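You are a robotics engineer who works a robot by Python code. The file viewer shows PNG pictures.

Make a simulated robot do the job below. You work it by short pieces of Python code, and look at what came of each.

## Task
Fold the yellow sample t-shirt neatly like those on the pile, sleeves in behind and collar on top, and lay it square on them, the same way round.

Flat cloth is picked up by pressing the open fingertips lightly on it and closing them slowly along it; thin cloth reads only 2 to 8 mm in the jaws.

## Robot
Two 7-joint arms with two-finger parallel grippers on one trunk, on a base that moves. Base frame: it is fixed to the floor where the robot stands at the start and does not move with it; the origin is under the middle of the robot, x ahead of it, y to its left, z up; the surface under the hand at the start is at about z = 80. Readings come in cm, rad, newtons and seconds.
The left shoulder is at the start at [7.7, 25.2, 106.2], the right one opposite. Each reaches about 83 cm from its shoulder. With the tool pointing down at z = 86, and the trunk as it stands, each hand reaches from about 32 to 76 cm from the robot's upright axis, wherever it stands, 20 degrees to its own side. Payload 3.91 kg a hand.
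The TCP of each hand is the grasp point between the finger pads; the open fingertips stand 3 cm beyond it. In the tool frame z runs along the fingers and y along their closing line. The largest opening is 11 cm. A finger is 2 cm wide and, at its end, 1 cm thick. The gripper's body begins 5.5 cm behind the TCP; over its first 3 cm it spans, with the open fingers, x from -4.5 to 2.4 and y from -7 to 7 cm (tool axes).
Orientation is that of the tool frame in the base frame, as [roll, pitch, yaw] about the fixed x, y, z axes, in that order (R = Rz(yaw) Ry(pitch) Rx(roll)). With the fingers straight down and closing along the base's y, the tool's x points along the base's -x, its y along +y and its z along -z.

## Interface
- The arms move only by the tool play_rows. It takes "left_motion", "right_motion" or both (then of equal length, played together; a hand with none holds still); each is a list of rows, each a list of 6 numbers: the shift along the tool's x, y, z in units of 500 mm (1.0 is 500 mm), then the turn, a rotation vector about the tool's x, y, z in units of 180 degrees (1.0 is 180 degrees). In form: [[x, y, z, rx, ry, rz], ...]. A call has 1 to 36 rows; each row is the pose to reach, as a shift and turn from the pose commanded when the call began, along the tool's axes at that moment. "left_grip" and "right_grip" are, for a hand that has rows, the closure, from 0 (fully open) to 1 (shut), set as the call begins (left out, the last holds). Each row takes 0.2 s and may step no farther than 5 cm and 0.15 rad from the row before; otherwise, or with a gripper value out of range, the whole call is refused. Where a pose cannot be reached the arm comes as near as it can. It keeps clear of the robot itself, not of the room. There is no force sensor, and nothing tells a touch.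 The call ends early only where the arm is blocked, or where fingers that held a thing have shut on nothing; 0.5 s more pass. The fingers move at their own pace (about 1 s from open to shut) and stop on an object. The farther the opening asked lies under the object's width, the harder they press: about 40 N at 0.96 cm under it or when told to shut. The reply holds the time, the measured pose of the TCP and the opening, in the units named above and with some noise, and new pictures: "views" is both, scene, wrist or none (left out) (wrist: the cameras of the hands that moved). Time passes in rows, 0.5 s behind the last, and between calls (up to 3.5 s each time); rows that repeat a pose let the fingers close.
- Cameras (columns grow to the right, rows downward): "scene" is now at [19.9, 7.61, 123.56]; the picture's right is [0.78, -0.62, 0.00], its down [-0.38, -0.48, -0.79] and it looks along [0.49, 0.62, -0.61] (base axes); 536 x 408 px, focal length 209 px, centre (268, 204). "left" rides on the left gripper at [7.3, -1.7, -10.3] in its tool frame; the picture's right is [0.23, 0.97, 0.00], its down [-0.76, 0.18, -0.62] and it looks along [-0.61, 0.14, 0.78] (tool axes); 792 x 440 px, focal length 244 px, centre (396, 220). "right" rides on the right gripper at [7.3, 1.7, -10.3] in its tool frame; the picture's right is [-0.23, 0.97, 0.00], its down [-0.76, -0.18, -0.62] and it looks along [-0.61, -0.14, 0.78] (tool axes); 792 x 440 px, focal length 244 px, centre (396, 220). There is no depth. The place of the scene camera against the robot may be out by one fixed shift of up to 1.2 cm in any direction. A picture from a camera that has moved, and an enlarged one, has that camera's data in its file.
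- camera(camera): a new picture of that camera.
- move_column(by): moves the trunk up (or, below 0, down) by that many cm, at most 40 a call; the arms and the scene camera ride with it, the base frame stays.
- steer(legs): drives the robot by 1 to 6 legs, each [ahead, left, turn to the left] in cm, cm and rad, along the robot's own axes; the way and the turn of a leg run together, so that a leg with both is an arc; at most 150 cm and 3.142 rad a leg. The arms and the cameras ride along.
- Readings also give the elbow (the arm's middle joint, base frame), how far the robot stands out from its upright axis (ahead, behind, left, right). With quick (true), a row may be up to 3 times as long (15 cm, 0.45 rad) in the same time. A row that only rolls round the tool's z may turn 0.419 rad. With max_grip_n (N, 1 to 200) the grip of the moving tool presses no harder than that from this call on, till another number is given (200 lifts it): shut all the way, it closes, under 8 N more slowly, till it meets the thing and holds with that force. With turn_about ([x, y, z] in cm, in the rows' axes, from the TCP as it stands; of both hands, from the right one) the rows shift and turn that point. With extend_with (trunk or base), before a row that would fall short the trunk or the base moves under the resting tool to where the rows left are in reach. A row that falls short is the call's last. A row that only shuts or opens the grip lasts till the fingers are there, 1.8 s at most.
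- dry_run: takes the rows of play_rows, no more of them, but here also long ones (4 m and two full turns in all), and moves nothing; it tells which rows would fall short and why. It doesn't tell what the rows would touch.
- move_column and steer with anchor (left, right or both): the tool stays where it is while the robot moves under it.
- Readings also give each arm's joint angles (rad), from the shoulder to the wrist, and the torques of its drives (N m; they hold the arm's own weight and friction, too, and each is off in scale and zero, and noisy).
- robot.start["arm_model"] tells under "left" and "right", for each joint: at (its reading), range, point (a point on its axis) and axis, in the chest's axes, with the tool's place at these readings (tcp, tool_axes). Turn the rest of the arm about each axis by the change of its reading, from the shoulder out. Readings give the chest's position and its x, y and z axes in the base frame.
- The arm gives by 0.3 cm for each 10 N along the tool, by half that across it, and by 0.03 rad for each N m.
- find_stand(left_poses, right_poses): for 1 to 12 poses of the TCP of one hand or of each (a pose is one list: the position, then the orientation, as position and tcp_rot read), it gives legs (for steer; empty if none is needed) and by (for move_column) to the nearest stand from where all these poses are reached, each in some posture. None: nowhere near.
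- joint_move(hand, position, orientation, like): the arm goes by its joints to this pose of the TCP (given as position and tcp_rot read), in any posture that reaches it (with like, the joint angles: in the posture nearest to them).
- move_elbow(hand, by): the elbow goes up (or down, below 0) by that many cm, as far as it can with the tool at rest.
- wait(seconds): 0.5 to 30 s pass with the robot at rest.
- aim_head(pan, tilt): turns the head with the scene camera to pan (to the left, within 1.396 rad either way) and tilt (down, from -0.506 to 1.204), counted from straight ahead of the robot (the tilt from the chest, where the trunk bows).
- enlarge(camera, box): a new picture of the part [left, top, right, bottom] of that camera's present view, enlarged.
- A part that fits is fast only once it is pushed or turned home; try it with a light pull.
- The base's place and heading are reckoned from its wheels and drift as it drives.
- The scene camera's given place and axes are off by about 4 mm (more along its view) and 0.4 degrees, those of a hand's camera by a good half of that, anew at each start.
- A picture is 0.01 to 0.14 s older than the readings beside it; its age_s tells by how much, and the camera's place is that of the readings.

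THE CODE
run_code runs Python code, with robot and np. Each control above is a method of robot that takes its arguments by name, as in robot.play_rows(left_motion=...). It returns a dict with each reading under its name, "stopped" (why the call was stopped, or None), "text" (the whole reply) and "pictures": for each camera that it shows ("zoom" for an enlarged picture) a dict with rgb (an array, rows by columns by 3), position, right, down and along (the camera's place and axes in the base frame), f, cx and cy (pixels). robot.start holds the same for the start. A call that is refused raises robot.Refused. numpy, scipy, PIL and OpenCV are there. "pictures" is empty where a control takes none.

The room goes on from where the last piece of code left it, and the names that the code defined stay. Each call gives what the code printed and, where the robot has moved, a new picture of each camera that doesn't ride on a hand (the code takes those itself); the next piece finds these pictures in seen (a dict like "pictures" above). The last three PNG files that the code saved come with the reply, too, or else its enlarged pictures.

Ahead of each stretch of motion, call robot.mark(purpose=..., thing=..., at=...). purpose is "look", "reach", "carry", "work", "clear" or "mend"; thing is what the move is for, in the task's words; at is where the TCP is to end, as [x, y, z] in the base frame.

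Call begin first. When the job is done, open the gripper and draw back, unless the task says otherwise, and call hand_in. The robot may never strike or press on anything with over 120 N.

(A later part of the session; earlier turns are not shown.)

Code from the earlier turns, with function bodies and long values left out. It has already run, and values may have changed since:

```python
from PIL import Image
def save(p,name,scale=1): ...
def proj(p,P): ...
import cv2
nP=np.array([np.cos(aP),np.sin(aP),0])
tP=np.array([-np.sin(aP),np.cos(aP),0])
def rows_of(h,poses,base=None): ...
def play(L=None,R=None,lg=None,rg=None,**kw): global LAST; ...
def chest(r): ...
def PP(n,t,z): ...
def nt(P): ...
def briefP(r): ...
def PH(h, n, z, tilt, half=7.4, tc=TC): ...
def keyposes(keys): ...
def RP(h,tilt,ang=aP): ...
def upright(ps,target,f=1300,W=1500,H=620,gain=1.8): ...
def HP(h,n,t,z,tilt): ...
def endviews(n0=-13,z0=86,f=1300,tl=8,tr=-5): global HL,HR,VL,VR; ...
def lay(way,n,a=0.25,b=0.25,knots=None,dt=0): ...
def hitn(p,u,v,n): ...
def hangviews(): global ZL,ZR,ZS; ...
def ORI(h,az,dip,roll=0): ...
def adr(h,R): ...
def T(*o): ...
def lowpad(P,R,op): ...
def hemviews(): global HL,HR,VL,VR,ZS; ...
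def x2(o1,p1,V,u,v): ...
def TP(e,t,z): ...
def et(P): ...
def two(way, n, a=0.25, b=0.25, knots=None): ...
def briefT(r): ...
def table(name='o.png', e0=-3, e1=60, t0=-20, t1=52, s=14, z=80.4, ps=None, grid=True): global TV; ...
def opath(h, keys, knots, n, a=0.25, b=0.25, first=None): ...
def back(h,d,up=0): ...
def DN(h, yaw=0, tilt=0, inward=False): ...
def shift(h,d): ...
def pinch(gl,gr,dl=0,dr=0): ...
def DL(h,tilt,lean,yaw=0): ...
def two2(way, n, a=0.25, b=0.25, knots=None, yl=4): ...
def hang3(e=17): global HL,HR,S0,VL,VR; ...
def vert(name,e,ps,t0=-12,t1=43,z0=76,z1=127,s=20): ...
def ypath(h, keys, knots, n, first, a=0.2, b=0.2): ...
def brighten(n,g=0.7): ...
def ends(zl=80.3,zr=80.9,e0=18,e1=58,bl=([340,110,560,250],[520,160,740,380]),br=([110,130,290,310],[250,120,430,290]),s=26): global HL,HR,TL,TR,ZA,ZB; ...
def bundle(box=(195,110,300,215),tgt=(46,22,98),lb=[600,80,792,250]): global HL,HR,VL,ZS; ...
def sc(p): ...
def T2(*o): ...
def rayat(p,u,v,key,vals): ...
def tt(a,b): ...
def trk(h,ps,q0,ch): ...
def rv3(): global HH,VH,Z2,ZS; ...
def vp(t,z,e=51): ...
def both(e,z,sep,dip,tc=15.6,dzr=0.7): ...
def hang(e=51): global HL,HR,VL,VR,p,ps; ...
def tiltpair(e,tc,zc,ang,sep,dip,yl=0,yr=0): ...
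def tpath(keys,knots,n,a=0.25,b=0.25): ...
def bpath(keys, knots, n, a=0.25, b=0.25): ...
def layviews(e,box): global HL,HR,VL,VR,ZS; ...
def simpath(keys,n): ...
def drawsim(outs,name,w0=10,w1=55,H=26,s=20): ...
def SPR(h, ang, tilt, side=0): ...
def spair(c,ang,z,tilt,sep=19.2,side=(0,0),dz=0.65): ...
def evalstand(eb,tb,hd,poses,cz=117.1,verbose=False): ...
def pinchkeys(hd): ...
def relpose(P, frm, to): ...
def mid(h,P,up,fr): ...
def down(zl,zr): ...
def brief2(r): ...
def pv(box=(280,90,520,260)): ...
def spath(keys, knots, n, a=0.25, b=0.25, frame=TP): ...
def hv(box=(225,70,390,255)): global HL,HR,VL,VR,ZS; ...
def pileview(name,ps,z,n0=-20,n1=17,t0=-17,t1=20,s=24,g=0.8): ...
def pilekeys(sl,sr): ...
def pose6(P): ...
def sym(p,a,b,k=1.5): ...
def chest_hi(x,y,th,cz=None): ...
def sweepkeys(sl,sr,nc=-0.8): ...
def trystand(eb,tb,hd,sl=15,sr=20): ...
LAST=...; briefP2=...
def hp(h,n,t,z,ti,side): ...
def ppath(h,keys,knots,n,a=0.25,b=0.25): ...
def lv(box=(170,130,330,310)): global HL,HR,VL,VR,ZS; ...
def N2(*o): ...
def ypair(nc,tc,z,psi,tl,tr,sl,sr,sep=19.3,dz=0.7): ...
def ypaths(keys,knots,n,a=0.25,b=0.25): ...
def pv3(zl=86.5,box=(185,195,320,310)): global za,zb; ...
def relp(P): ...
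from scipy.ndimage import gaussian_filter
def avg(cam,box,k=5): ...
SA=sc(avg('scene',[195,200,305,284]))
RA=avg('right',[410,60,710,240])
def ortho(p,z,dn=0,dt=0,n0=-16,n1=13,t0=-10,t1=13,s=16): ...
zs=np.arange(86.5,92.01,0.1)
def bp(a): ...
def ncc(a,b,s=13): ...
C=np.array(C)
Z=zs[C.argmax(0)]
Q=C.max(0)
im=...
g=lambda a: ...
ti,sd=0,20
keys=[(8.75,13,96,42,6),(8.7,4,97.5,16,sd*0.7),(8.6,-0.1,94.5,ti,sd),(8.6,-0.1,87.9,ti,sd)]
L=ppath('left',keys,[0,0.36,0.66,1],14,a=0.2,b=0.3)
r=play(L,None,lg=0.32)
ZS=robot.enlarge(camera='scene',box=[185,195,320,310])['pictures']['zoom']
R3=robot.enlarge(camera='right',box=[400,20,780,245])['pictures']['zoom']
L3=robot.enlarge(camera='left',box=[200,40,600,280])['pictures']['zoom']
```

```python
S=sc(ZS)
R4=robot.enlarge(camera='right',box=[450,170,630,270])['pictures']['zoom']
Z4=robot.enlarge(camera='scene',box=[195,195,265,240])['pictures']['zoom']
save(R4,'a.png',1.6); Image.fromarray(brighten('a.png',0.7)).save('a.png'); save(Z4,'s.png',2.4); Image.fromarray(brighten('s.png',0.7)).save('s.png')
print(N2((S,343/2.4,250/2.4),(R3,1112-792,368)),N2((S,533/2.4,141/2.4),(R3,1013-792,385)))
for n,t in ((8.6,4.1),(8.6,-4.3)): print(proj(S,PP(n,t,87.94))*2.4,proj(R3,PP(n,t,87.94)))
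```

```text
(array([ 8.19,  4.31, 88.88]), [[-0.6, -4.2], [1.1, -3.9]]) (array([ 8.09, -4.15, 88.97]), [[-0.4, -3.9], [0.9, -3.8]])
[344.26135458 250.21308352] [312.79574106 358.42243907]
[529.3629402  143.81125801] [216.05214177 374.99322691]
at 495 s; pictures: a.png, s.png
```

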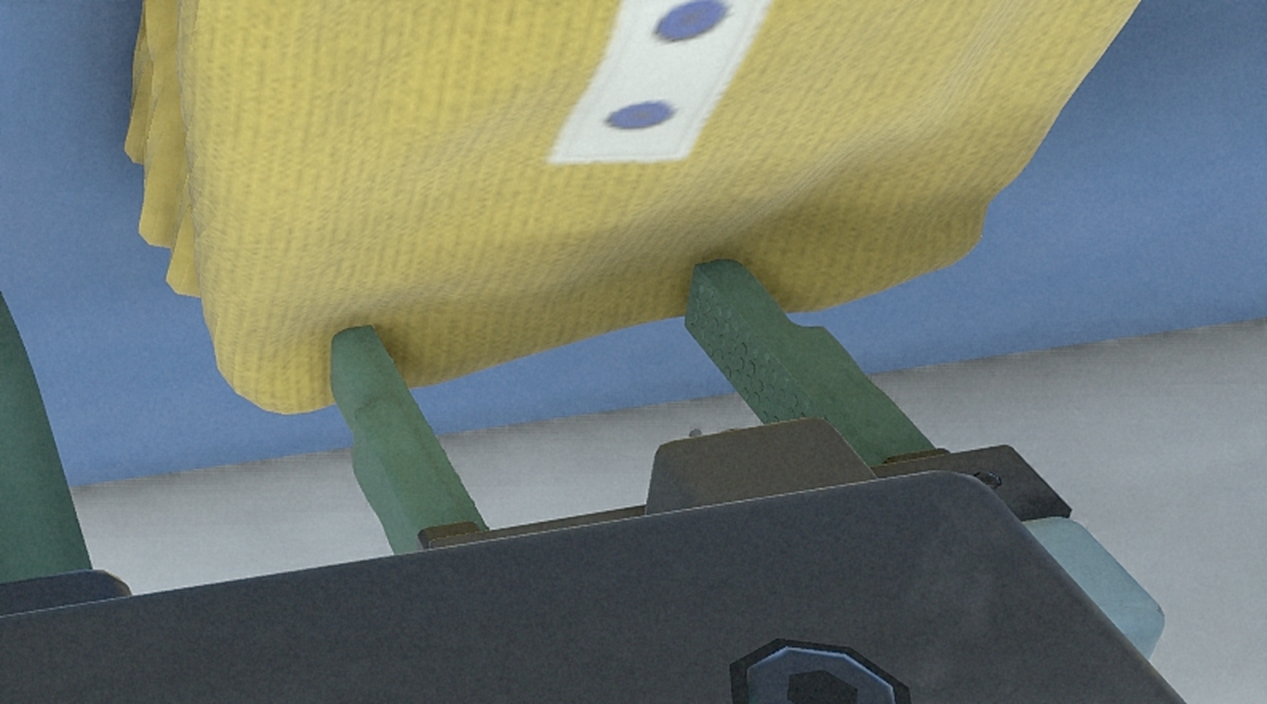

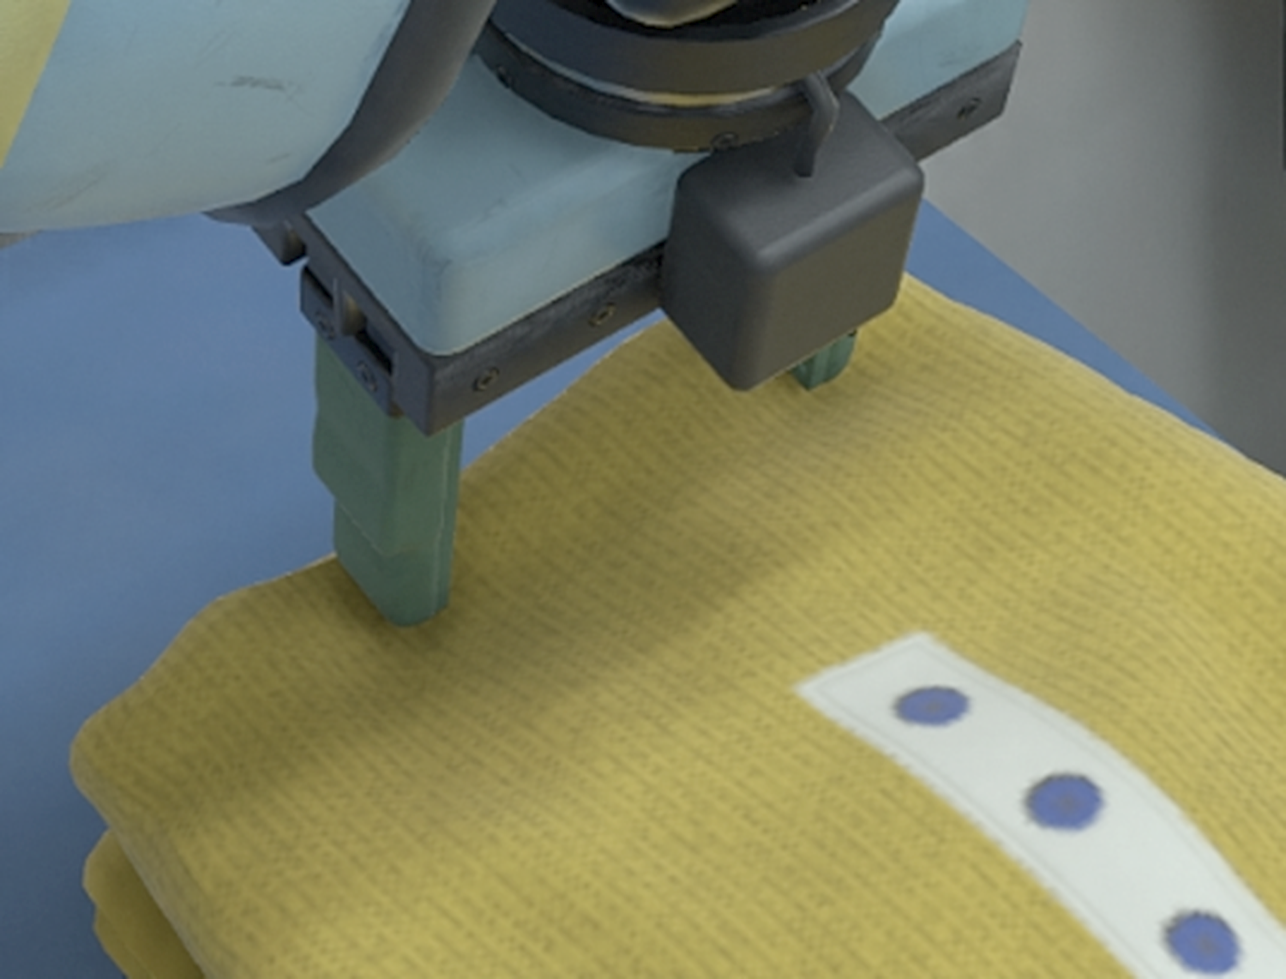

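```python
L=[hp('left',8.6,-0.1,z,0,20) for z in (87.5,87.1)]
keys=[(8.6,-0.1,87.1,0,20),(8.6,-0.1,93.5,0,20),(7.5,6,99,8,17),(2,22,102,20,12)]
L2=ppath('left',keys,[0,0.3,0.56,1],13,a=0.25,b=0.3)
print(robot.dry_run(left_motion=rows_of('left',L+L2))['text'][:300]); trk('left',L+L2,LAST['left_joint angles'],chest(LAST))
robot.mark(purpose='work',thing='yellow sample t-shirt',at=[float(x) for x in L[-1][0]])
r=play(L,None); briefP2(r)
R5=robot.enlarge(camera='right',box=[450,170,630,270])['pictures']['zoom']
robot.mark(purpose='clear',thing='yellow sample t-shirt',at=[float(x) for x in L2[-1][0]])
r=play(L2,None); briefP2(r)
ZS=robot.enlarge(camera='scene',box=[185,195,320,310])['pictures']['zoom']; save(ZS,'s.png',2.4); Image.fromarray(brighten('s.png',0.7)).save('s.png')
R6=robot.enlarge(camera='right',box=[450,170,630,270])['pictures']['zoom']
R3=robot.enlarge(camera='right',box=[400,20,780,245])['pictures']['zoom']; HL=robot.camera(camera='left')['pictures']['left']
Image.fromarray(np.vstack([np.hstack([R5['rgb'],R6['rgb']]),np.hstack([HL['rgb'],R3['rgb']])])).save('h.png'); Image.fromarray(brighten('h.png',0.75)).save('h.png')
pileview('o.png',[sc(ZS)],88.5)
```

```text
every row is in reach
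left [ 2.54  1.03 -2.03  2.16  1.51 -1.16 -1.28] err 0.0 elbow [ 40.77  18.16 125.49] lowest 116.8
t 495.5 None
left [ 8.61 -0.12 87.25] err [ 0.02 -0.01  0.15] open 7.45 [2.047, 0.068, -2.089, 0.838, 1.607, -1.216, -1.566] elbow [ 34.65 -13.18 116.9 ]
right [-20.02 -18.03 101.04] err [-0.02 -0.02  0.04] open 2.63 [2.023, 0.721, -1.463, 1.552, 1.566, -1.351, 0.065] elbow [-16.57 -61.09 117.61]
t 498.5 None
left [  1.94  22.06 102.03] err [-0.07  0.05  0.02] open 7.45 [2.541, 1.033, -2.033, 2.168, 1.504, -1.157, -1.272] elbow [ 40.81  18.27 125.52]
right [-20.01 -18.04 101.02] err [-0.01 -0.03  0.02] open 2.63 [2.016, 0.721, -1.457, 1.552, 1.562, -1.353, 0.063] elbow [-16.57 -61.09 117.61]
at 499 s; pictures: scene, s.png, h.png, o.png
```

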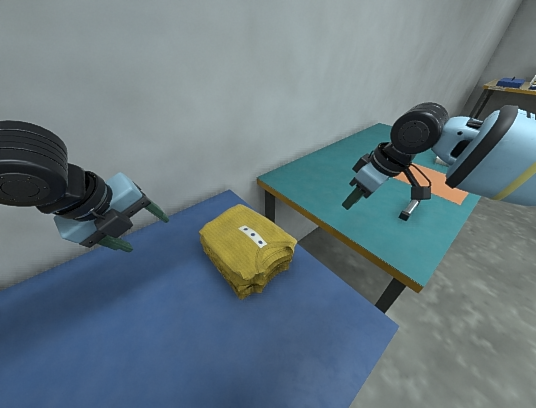

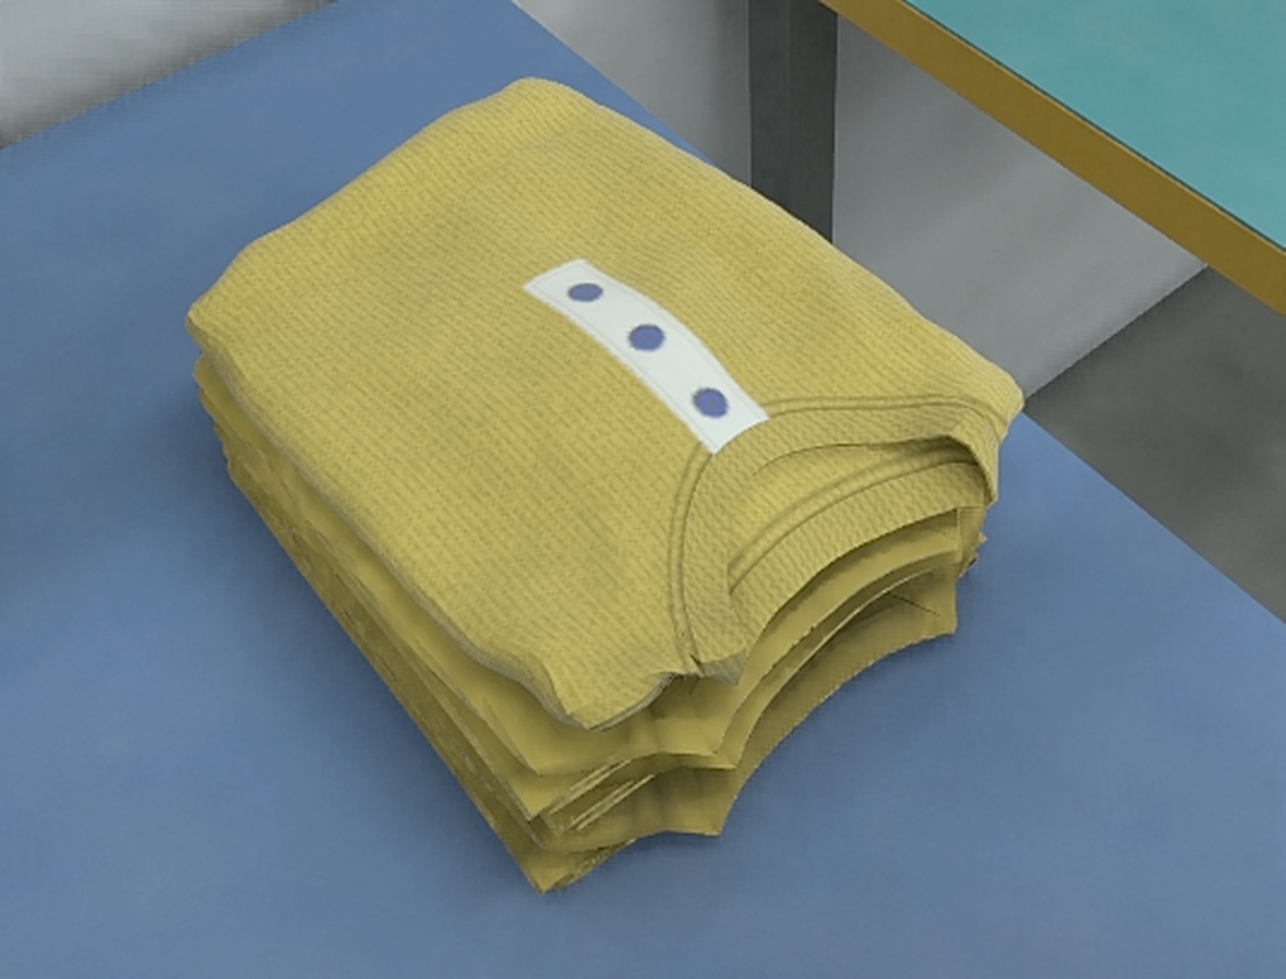

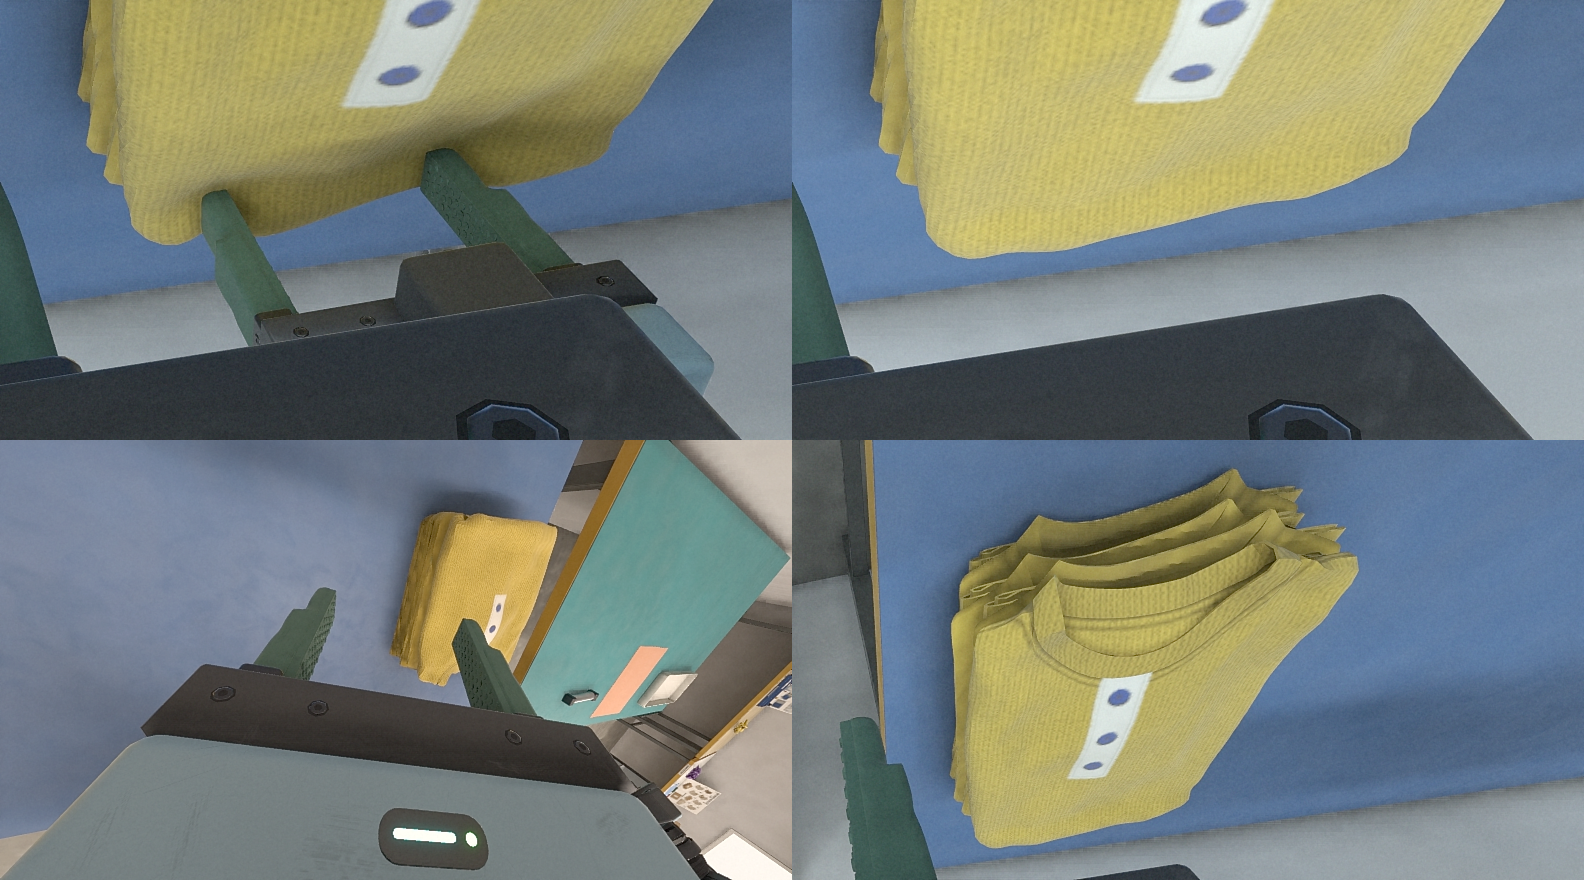

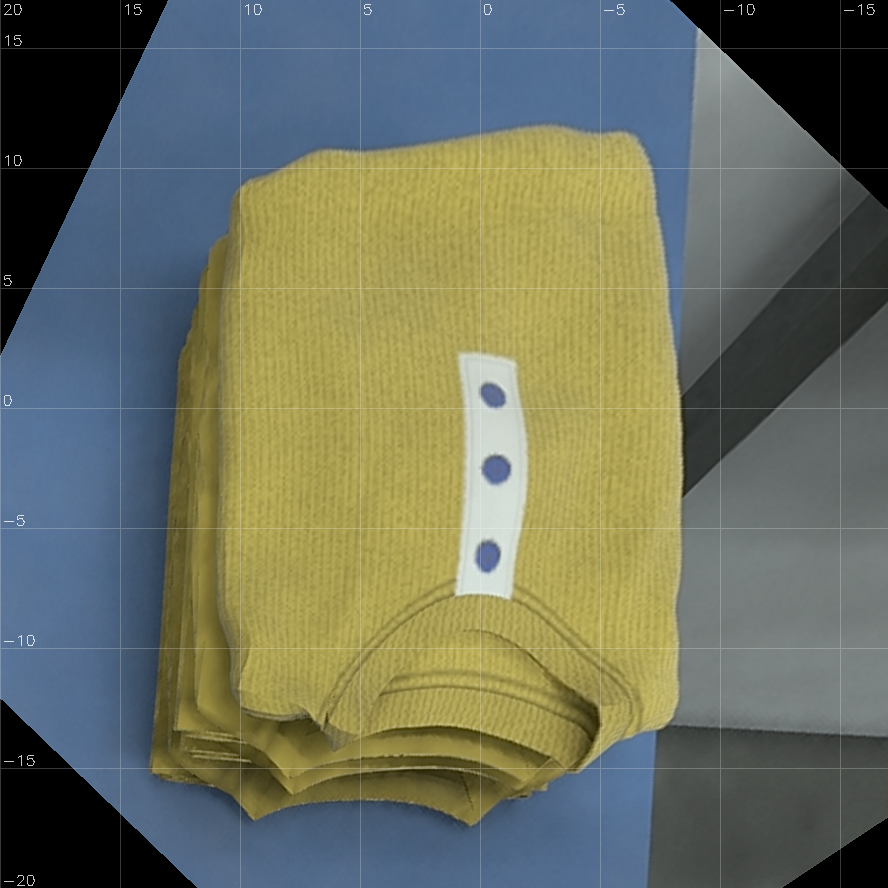

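```python
L7=robot.enlarge(camera='left',box=[330,60,650,255])['pictures']['zoom']; save(L7,'a.png',2.0); Image.fromarray(brighten('a.png',0.7)).save('a.png')
SA=sc(avg('scene',[195,200,305,284])); RA=avg('right',[410,60,710,240])
C=[]
for z in zs:
    a=bp(ortho(SA,z)); C.append(np.max([ncc(a,bp(ortho(RA,z,dn=dn))) for dn in (0.3,0.4,0.5,0.6,0.7)],0))
C=np.array(C); Z=zs[C.argmax(0)]; Q=C.max(0)
print('t:   ',' '.join('%9d'%t for t in range(9,-9,-2)))
for n in (10,8,2,-2,-6,-10): print('%4d '%n,' '.join('%5.1f(%2d)'%(Z[int((13-n)*16),int((13-t)*16)],100*Q[int((13-n)*16),int((13-t)*16)]) for t in range(9,-9,-2)))
print(N2((sc(ZS),528/2.4,78/2.4),(R6,968-792,257)))
```

```text
t:            9         7         5         3         1        -1        -3        -5        -7
  10   90.1(76)  90.2(81)  90.2(90)  90.4(93)  90.3(98)  90.4(80)  90.6(73)  90.3(47)  88.4(91)
   8   90.2(44)  90.2(76)  90.2(87)  90.4(90)  90.6(90)  90.6(75)  90.6(65)  88.4(52)  88.4(93)
   2   88.6(57)  88.1(27)  89.8(40)  89.8(56)  89.9(82)  89.8(51)  89.2(22)  91.7(30)  88.5(51)
  -2   88.4(57)  91.5(23)  89.9(64)  90.0(81)  90.0(86)  89.9(75)  89.8(42)  89.0(26)  88.4(42)
  -6   88.2(70)  91.4(21)  89.6(35)  89.6(54)  89.5(82)  89.3(79)  89.2(41)  88.7(47)  88.1(42)
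 -10   88.9(46)  89.0(63)  89.0(55)  87.5(35)  89.0(60)  88.2(84)  88.4(78)  88.7(65)  87.9(37)
(array([10.45, -5.83, 89.74]), [[-0.1, -3.4], [1.8, -7.4]])
at 499 s; pictures: a.png
```

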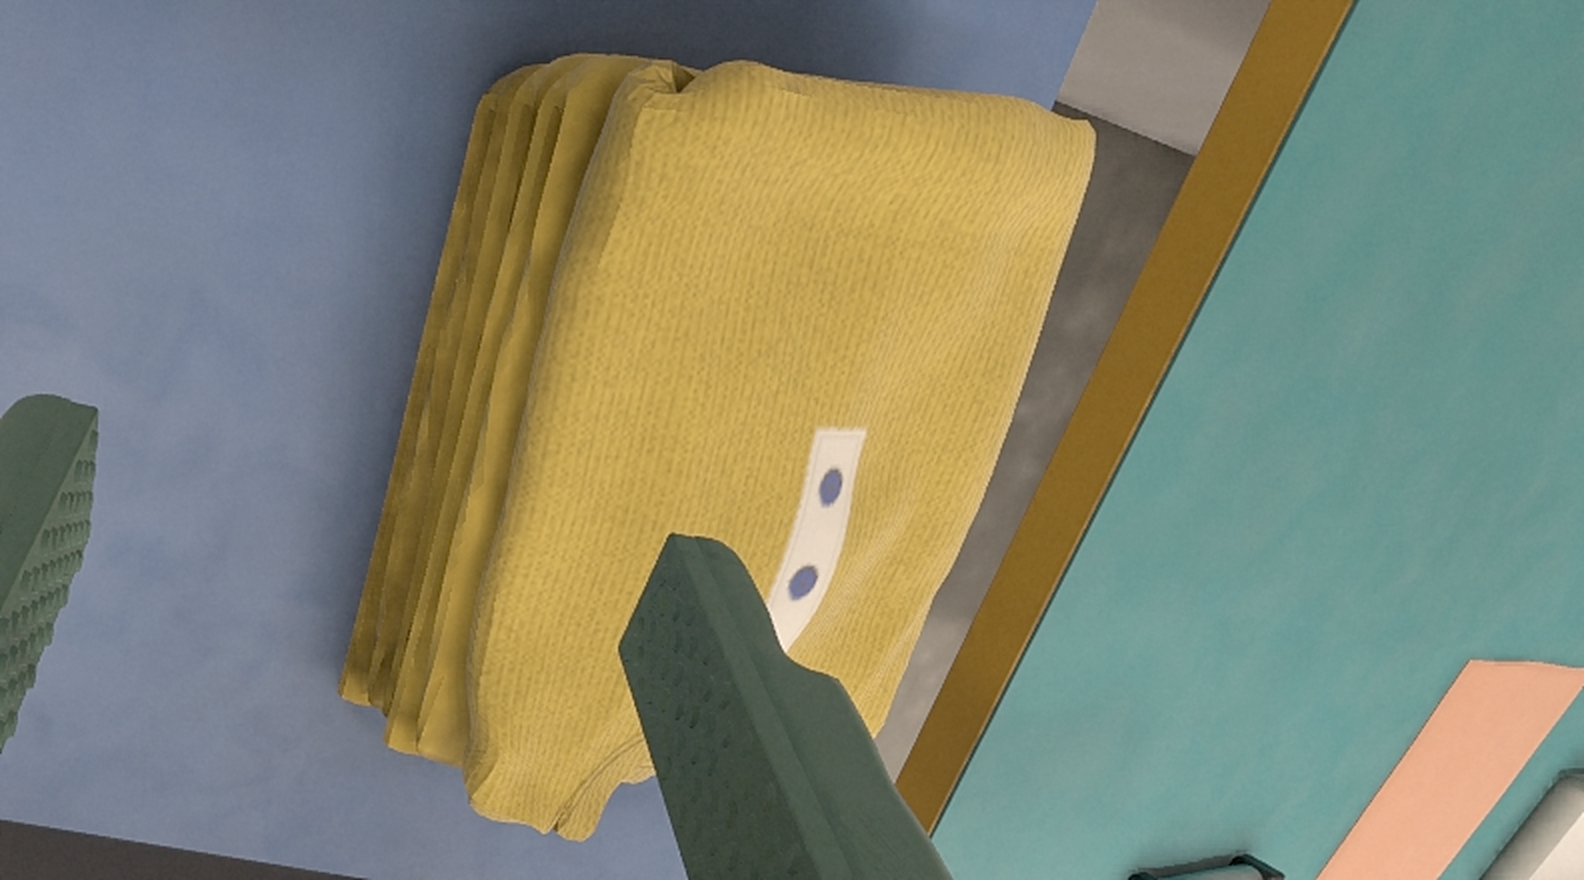

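```python
L=ppath('left',[(2,22,102,20,12),(0,26,104,20,12)],[0,1],5); R=ppath('right',[(-20,-18,101,0,20),(-23,-20,104,0,20)],[0,1],5)
d=robot.dry_run(left_motion=rows_of('left',L),right_motion=rows_of('right',R))['text']; print(d[:200])
if 'every row is in reach' in d:
    robot.mark(purpose='clear',thing='yellow sample t-shirt',at=[float(x) for x in R[-1][0]])
    r=play(L,R,lg=0,rg=0); briefP2(r)
ZS=robot.enlarge(camera='scene',box=[185,195,320,310])['pictures']['zoom']; save(ZS,'s.png',2.4); Image.fromarray(brighten('s.png',0.7)).save('s.png')
```

```text
every row is in reach
t 500.0 None
left [  0.04  26.01 104.  ] err [ 0.03  0.03 -0.01] open 11.0 [2.581, 1.162, -1.963, 2.295, 1.541, -1.262, -1.272] elbow [ 39.69  22.12 124.3 ]
right [-22.97 -20.01 104.02] err [ 0.04 -0.    0.02] open 10.95 [2.066, 0.792, -1.44, 1.557, 1.621, -1.41, 0.003] elbow [-18.91 -61.45 118.8 ]
at 500 s; pictures: scene, s.png
```

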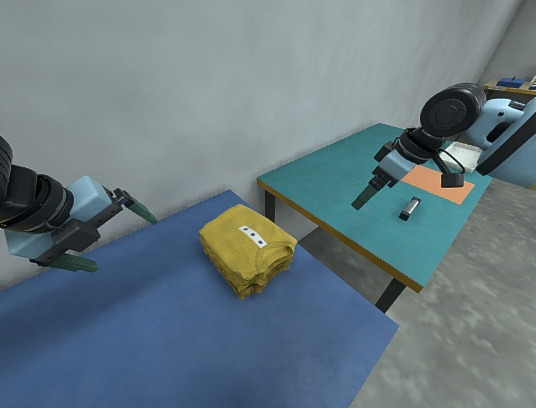

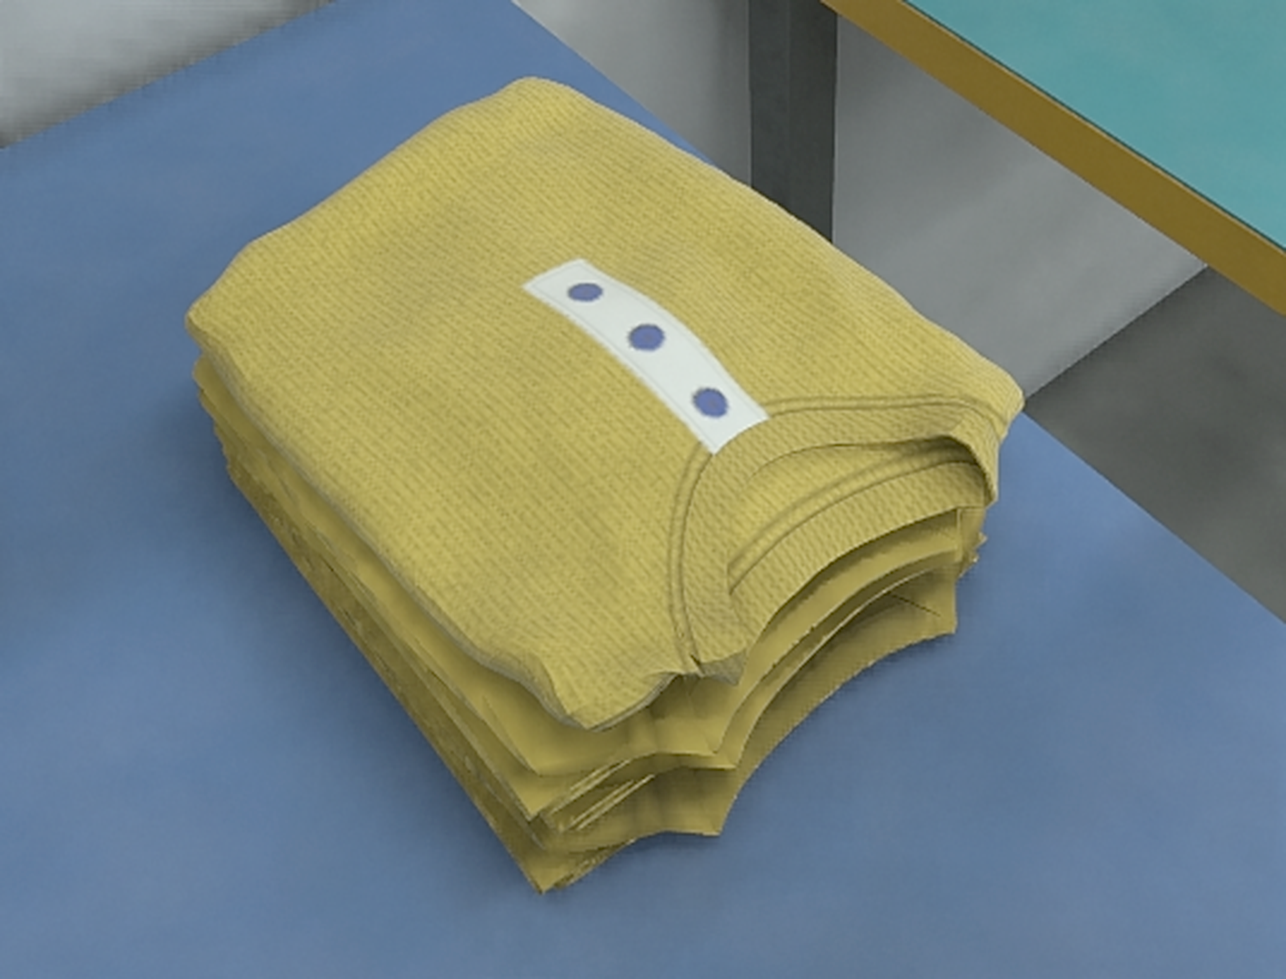

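Request:
hand_in()

```text
Handed in.
```

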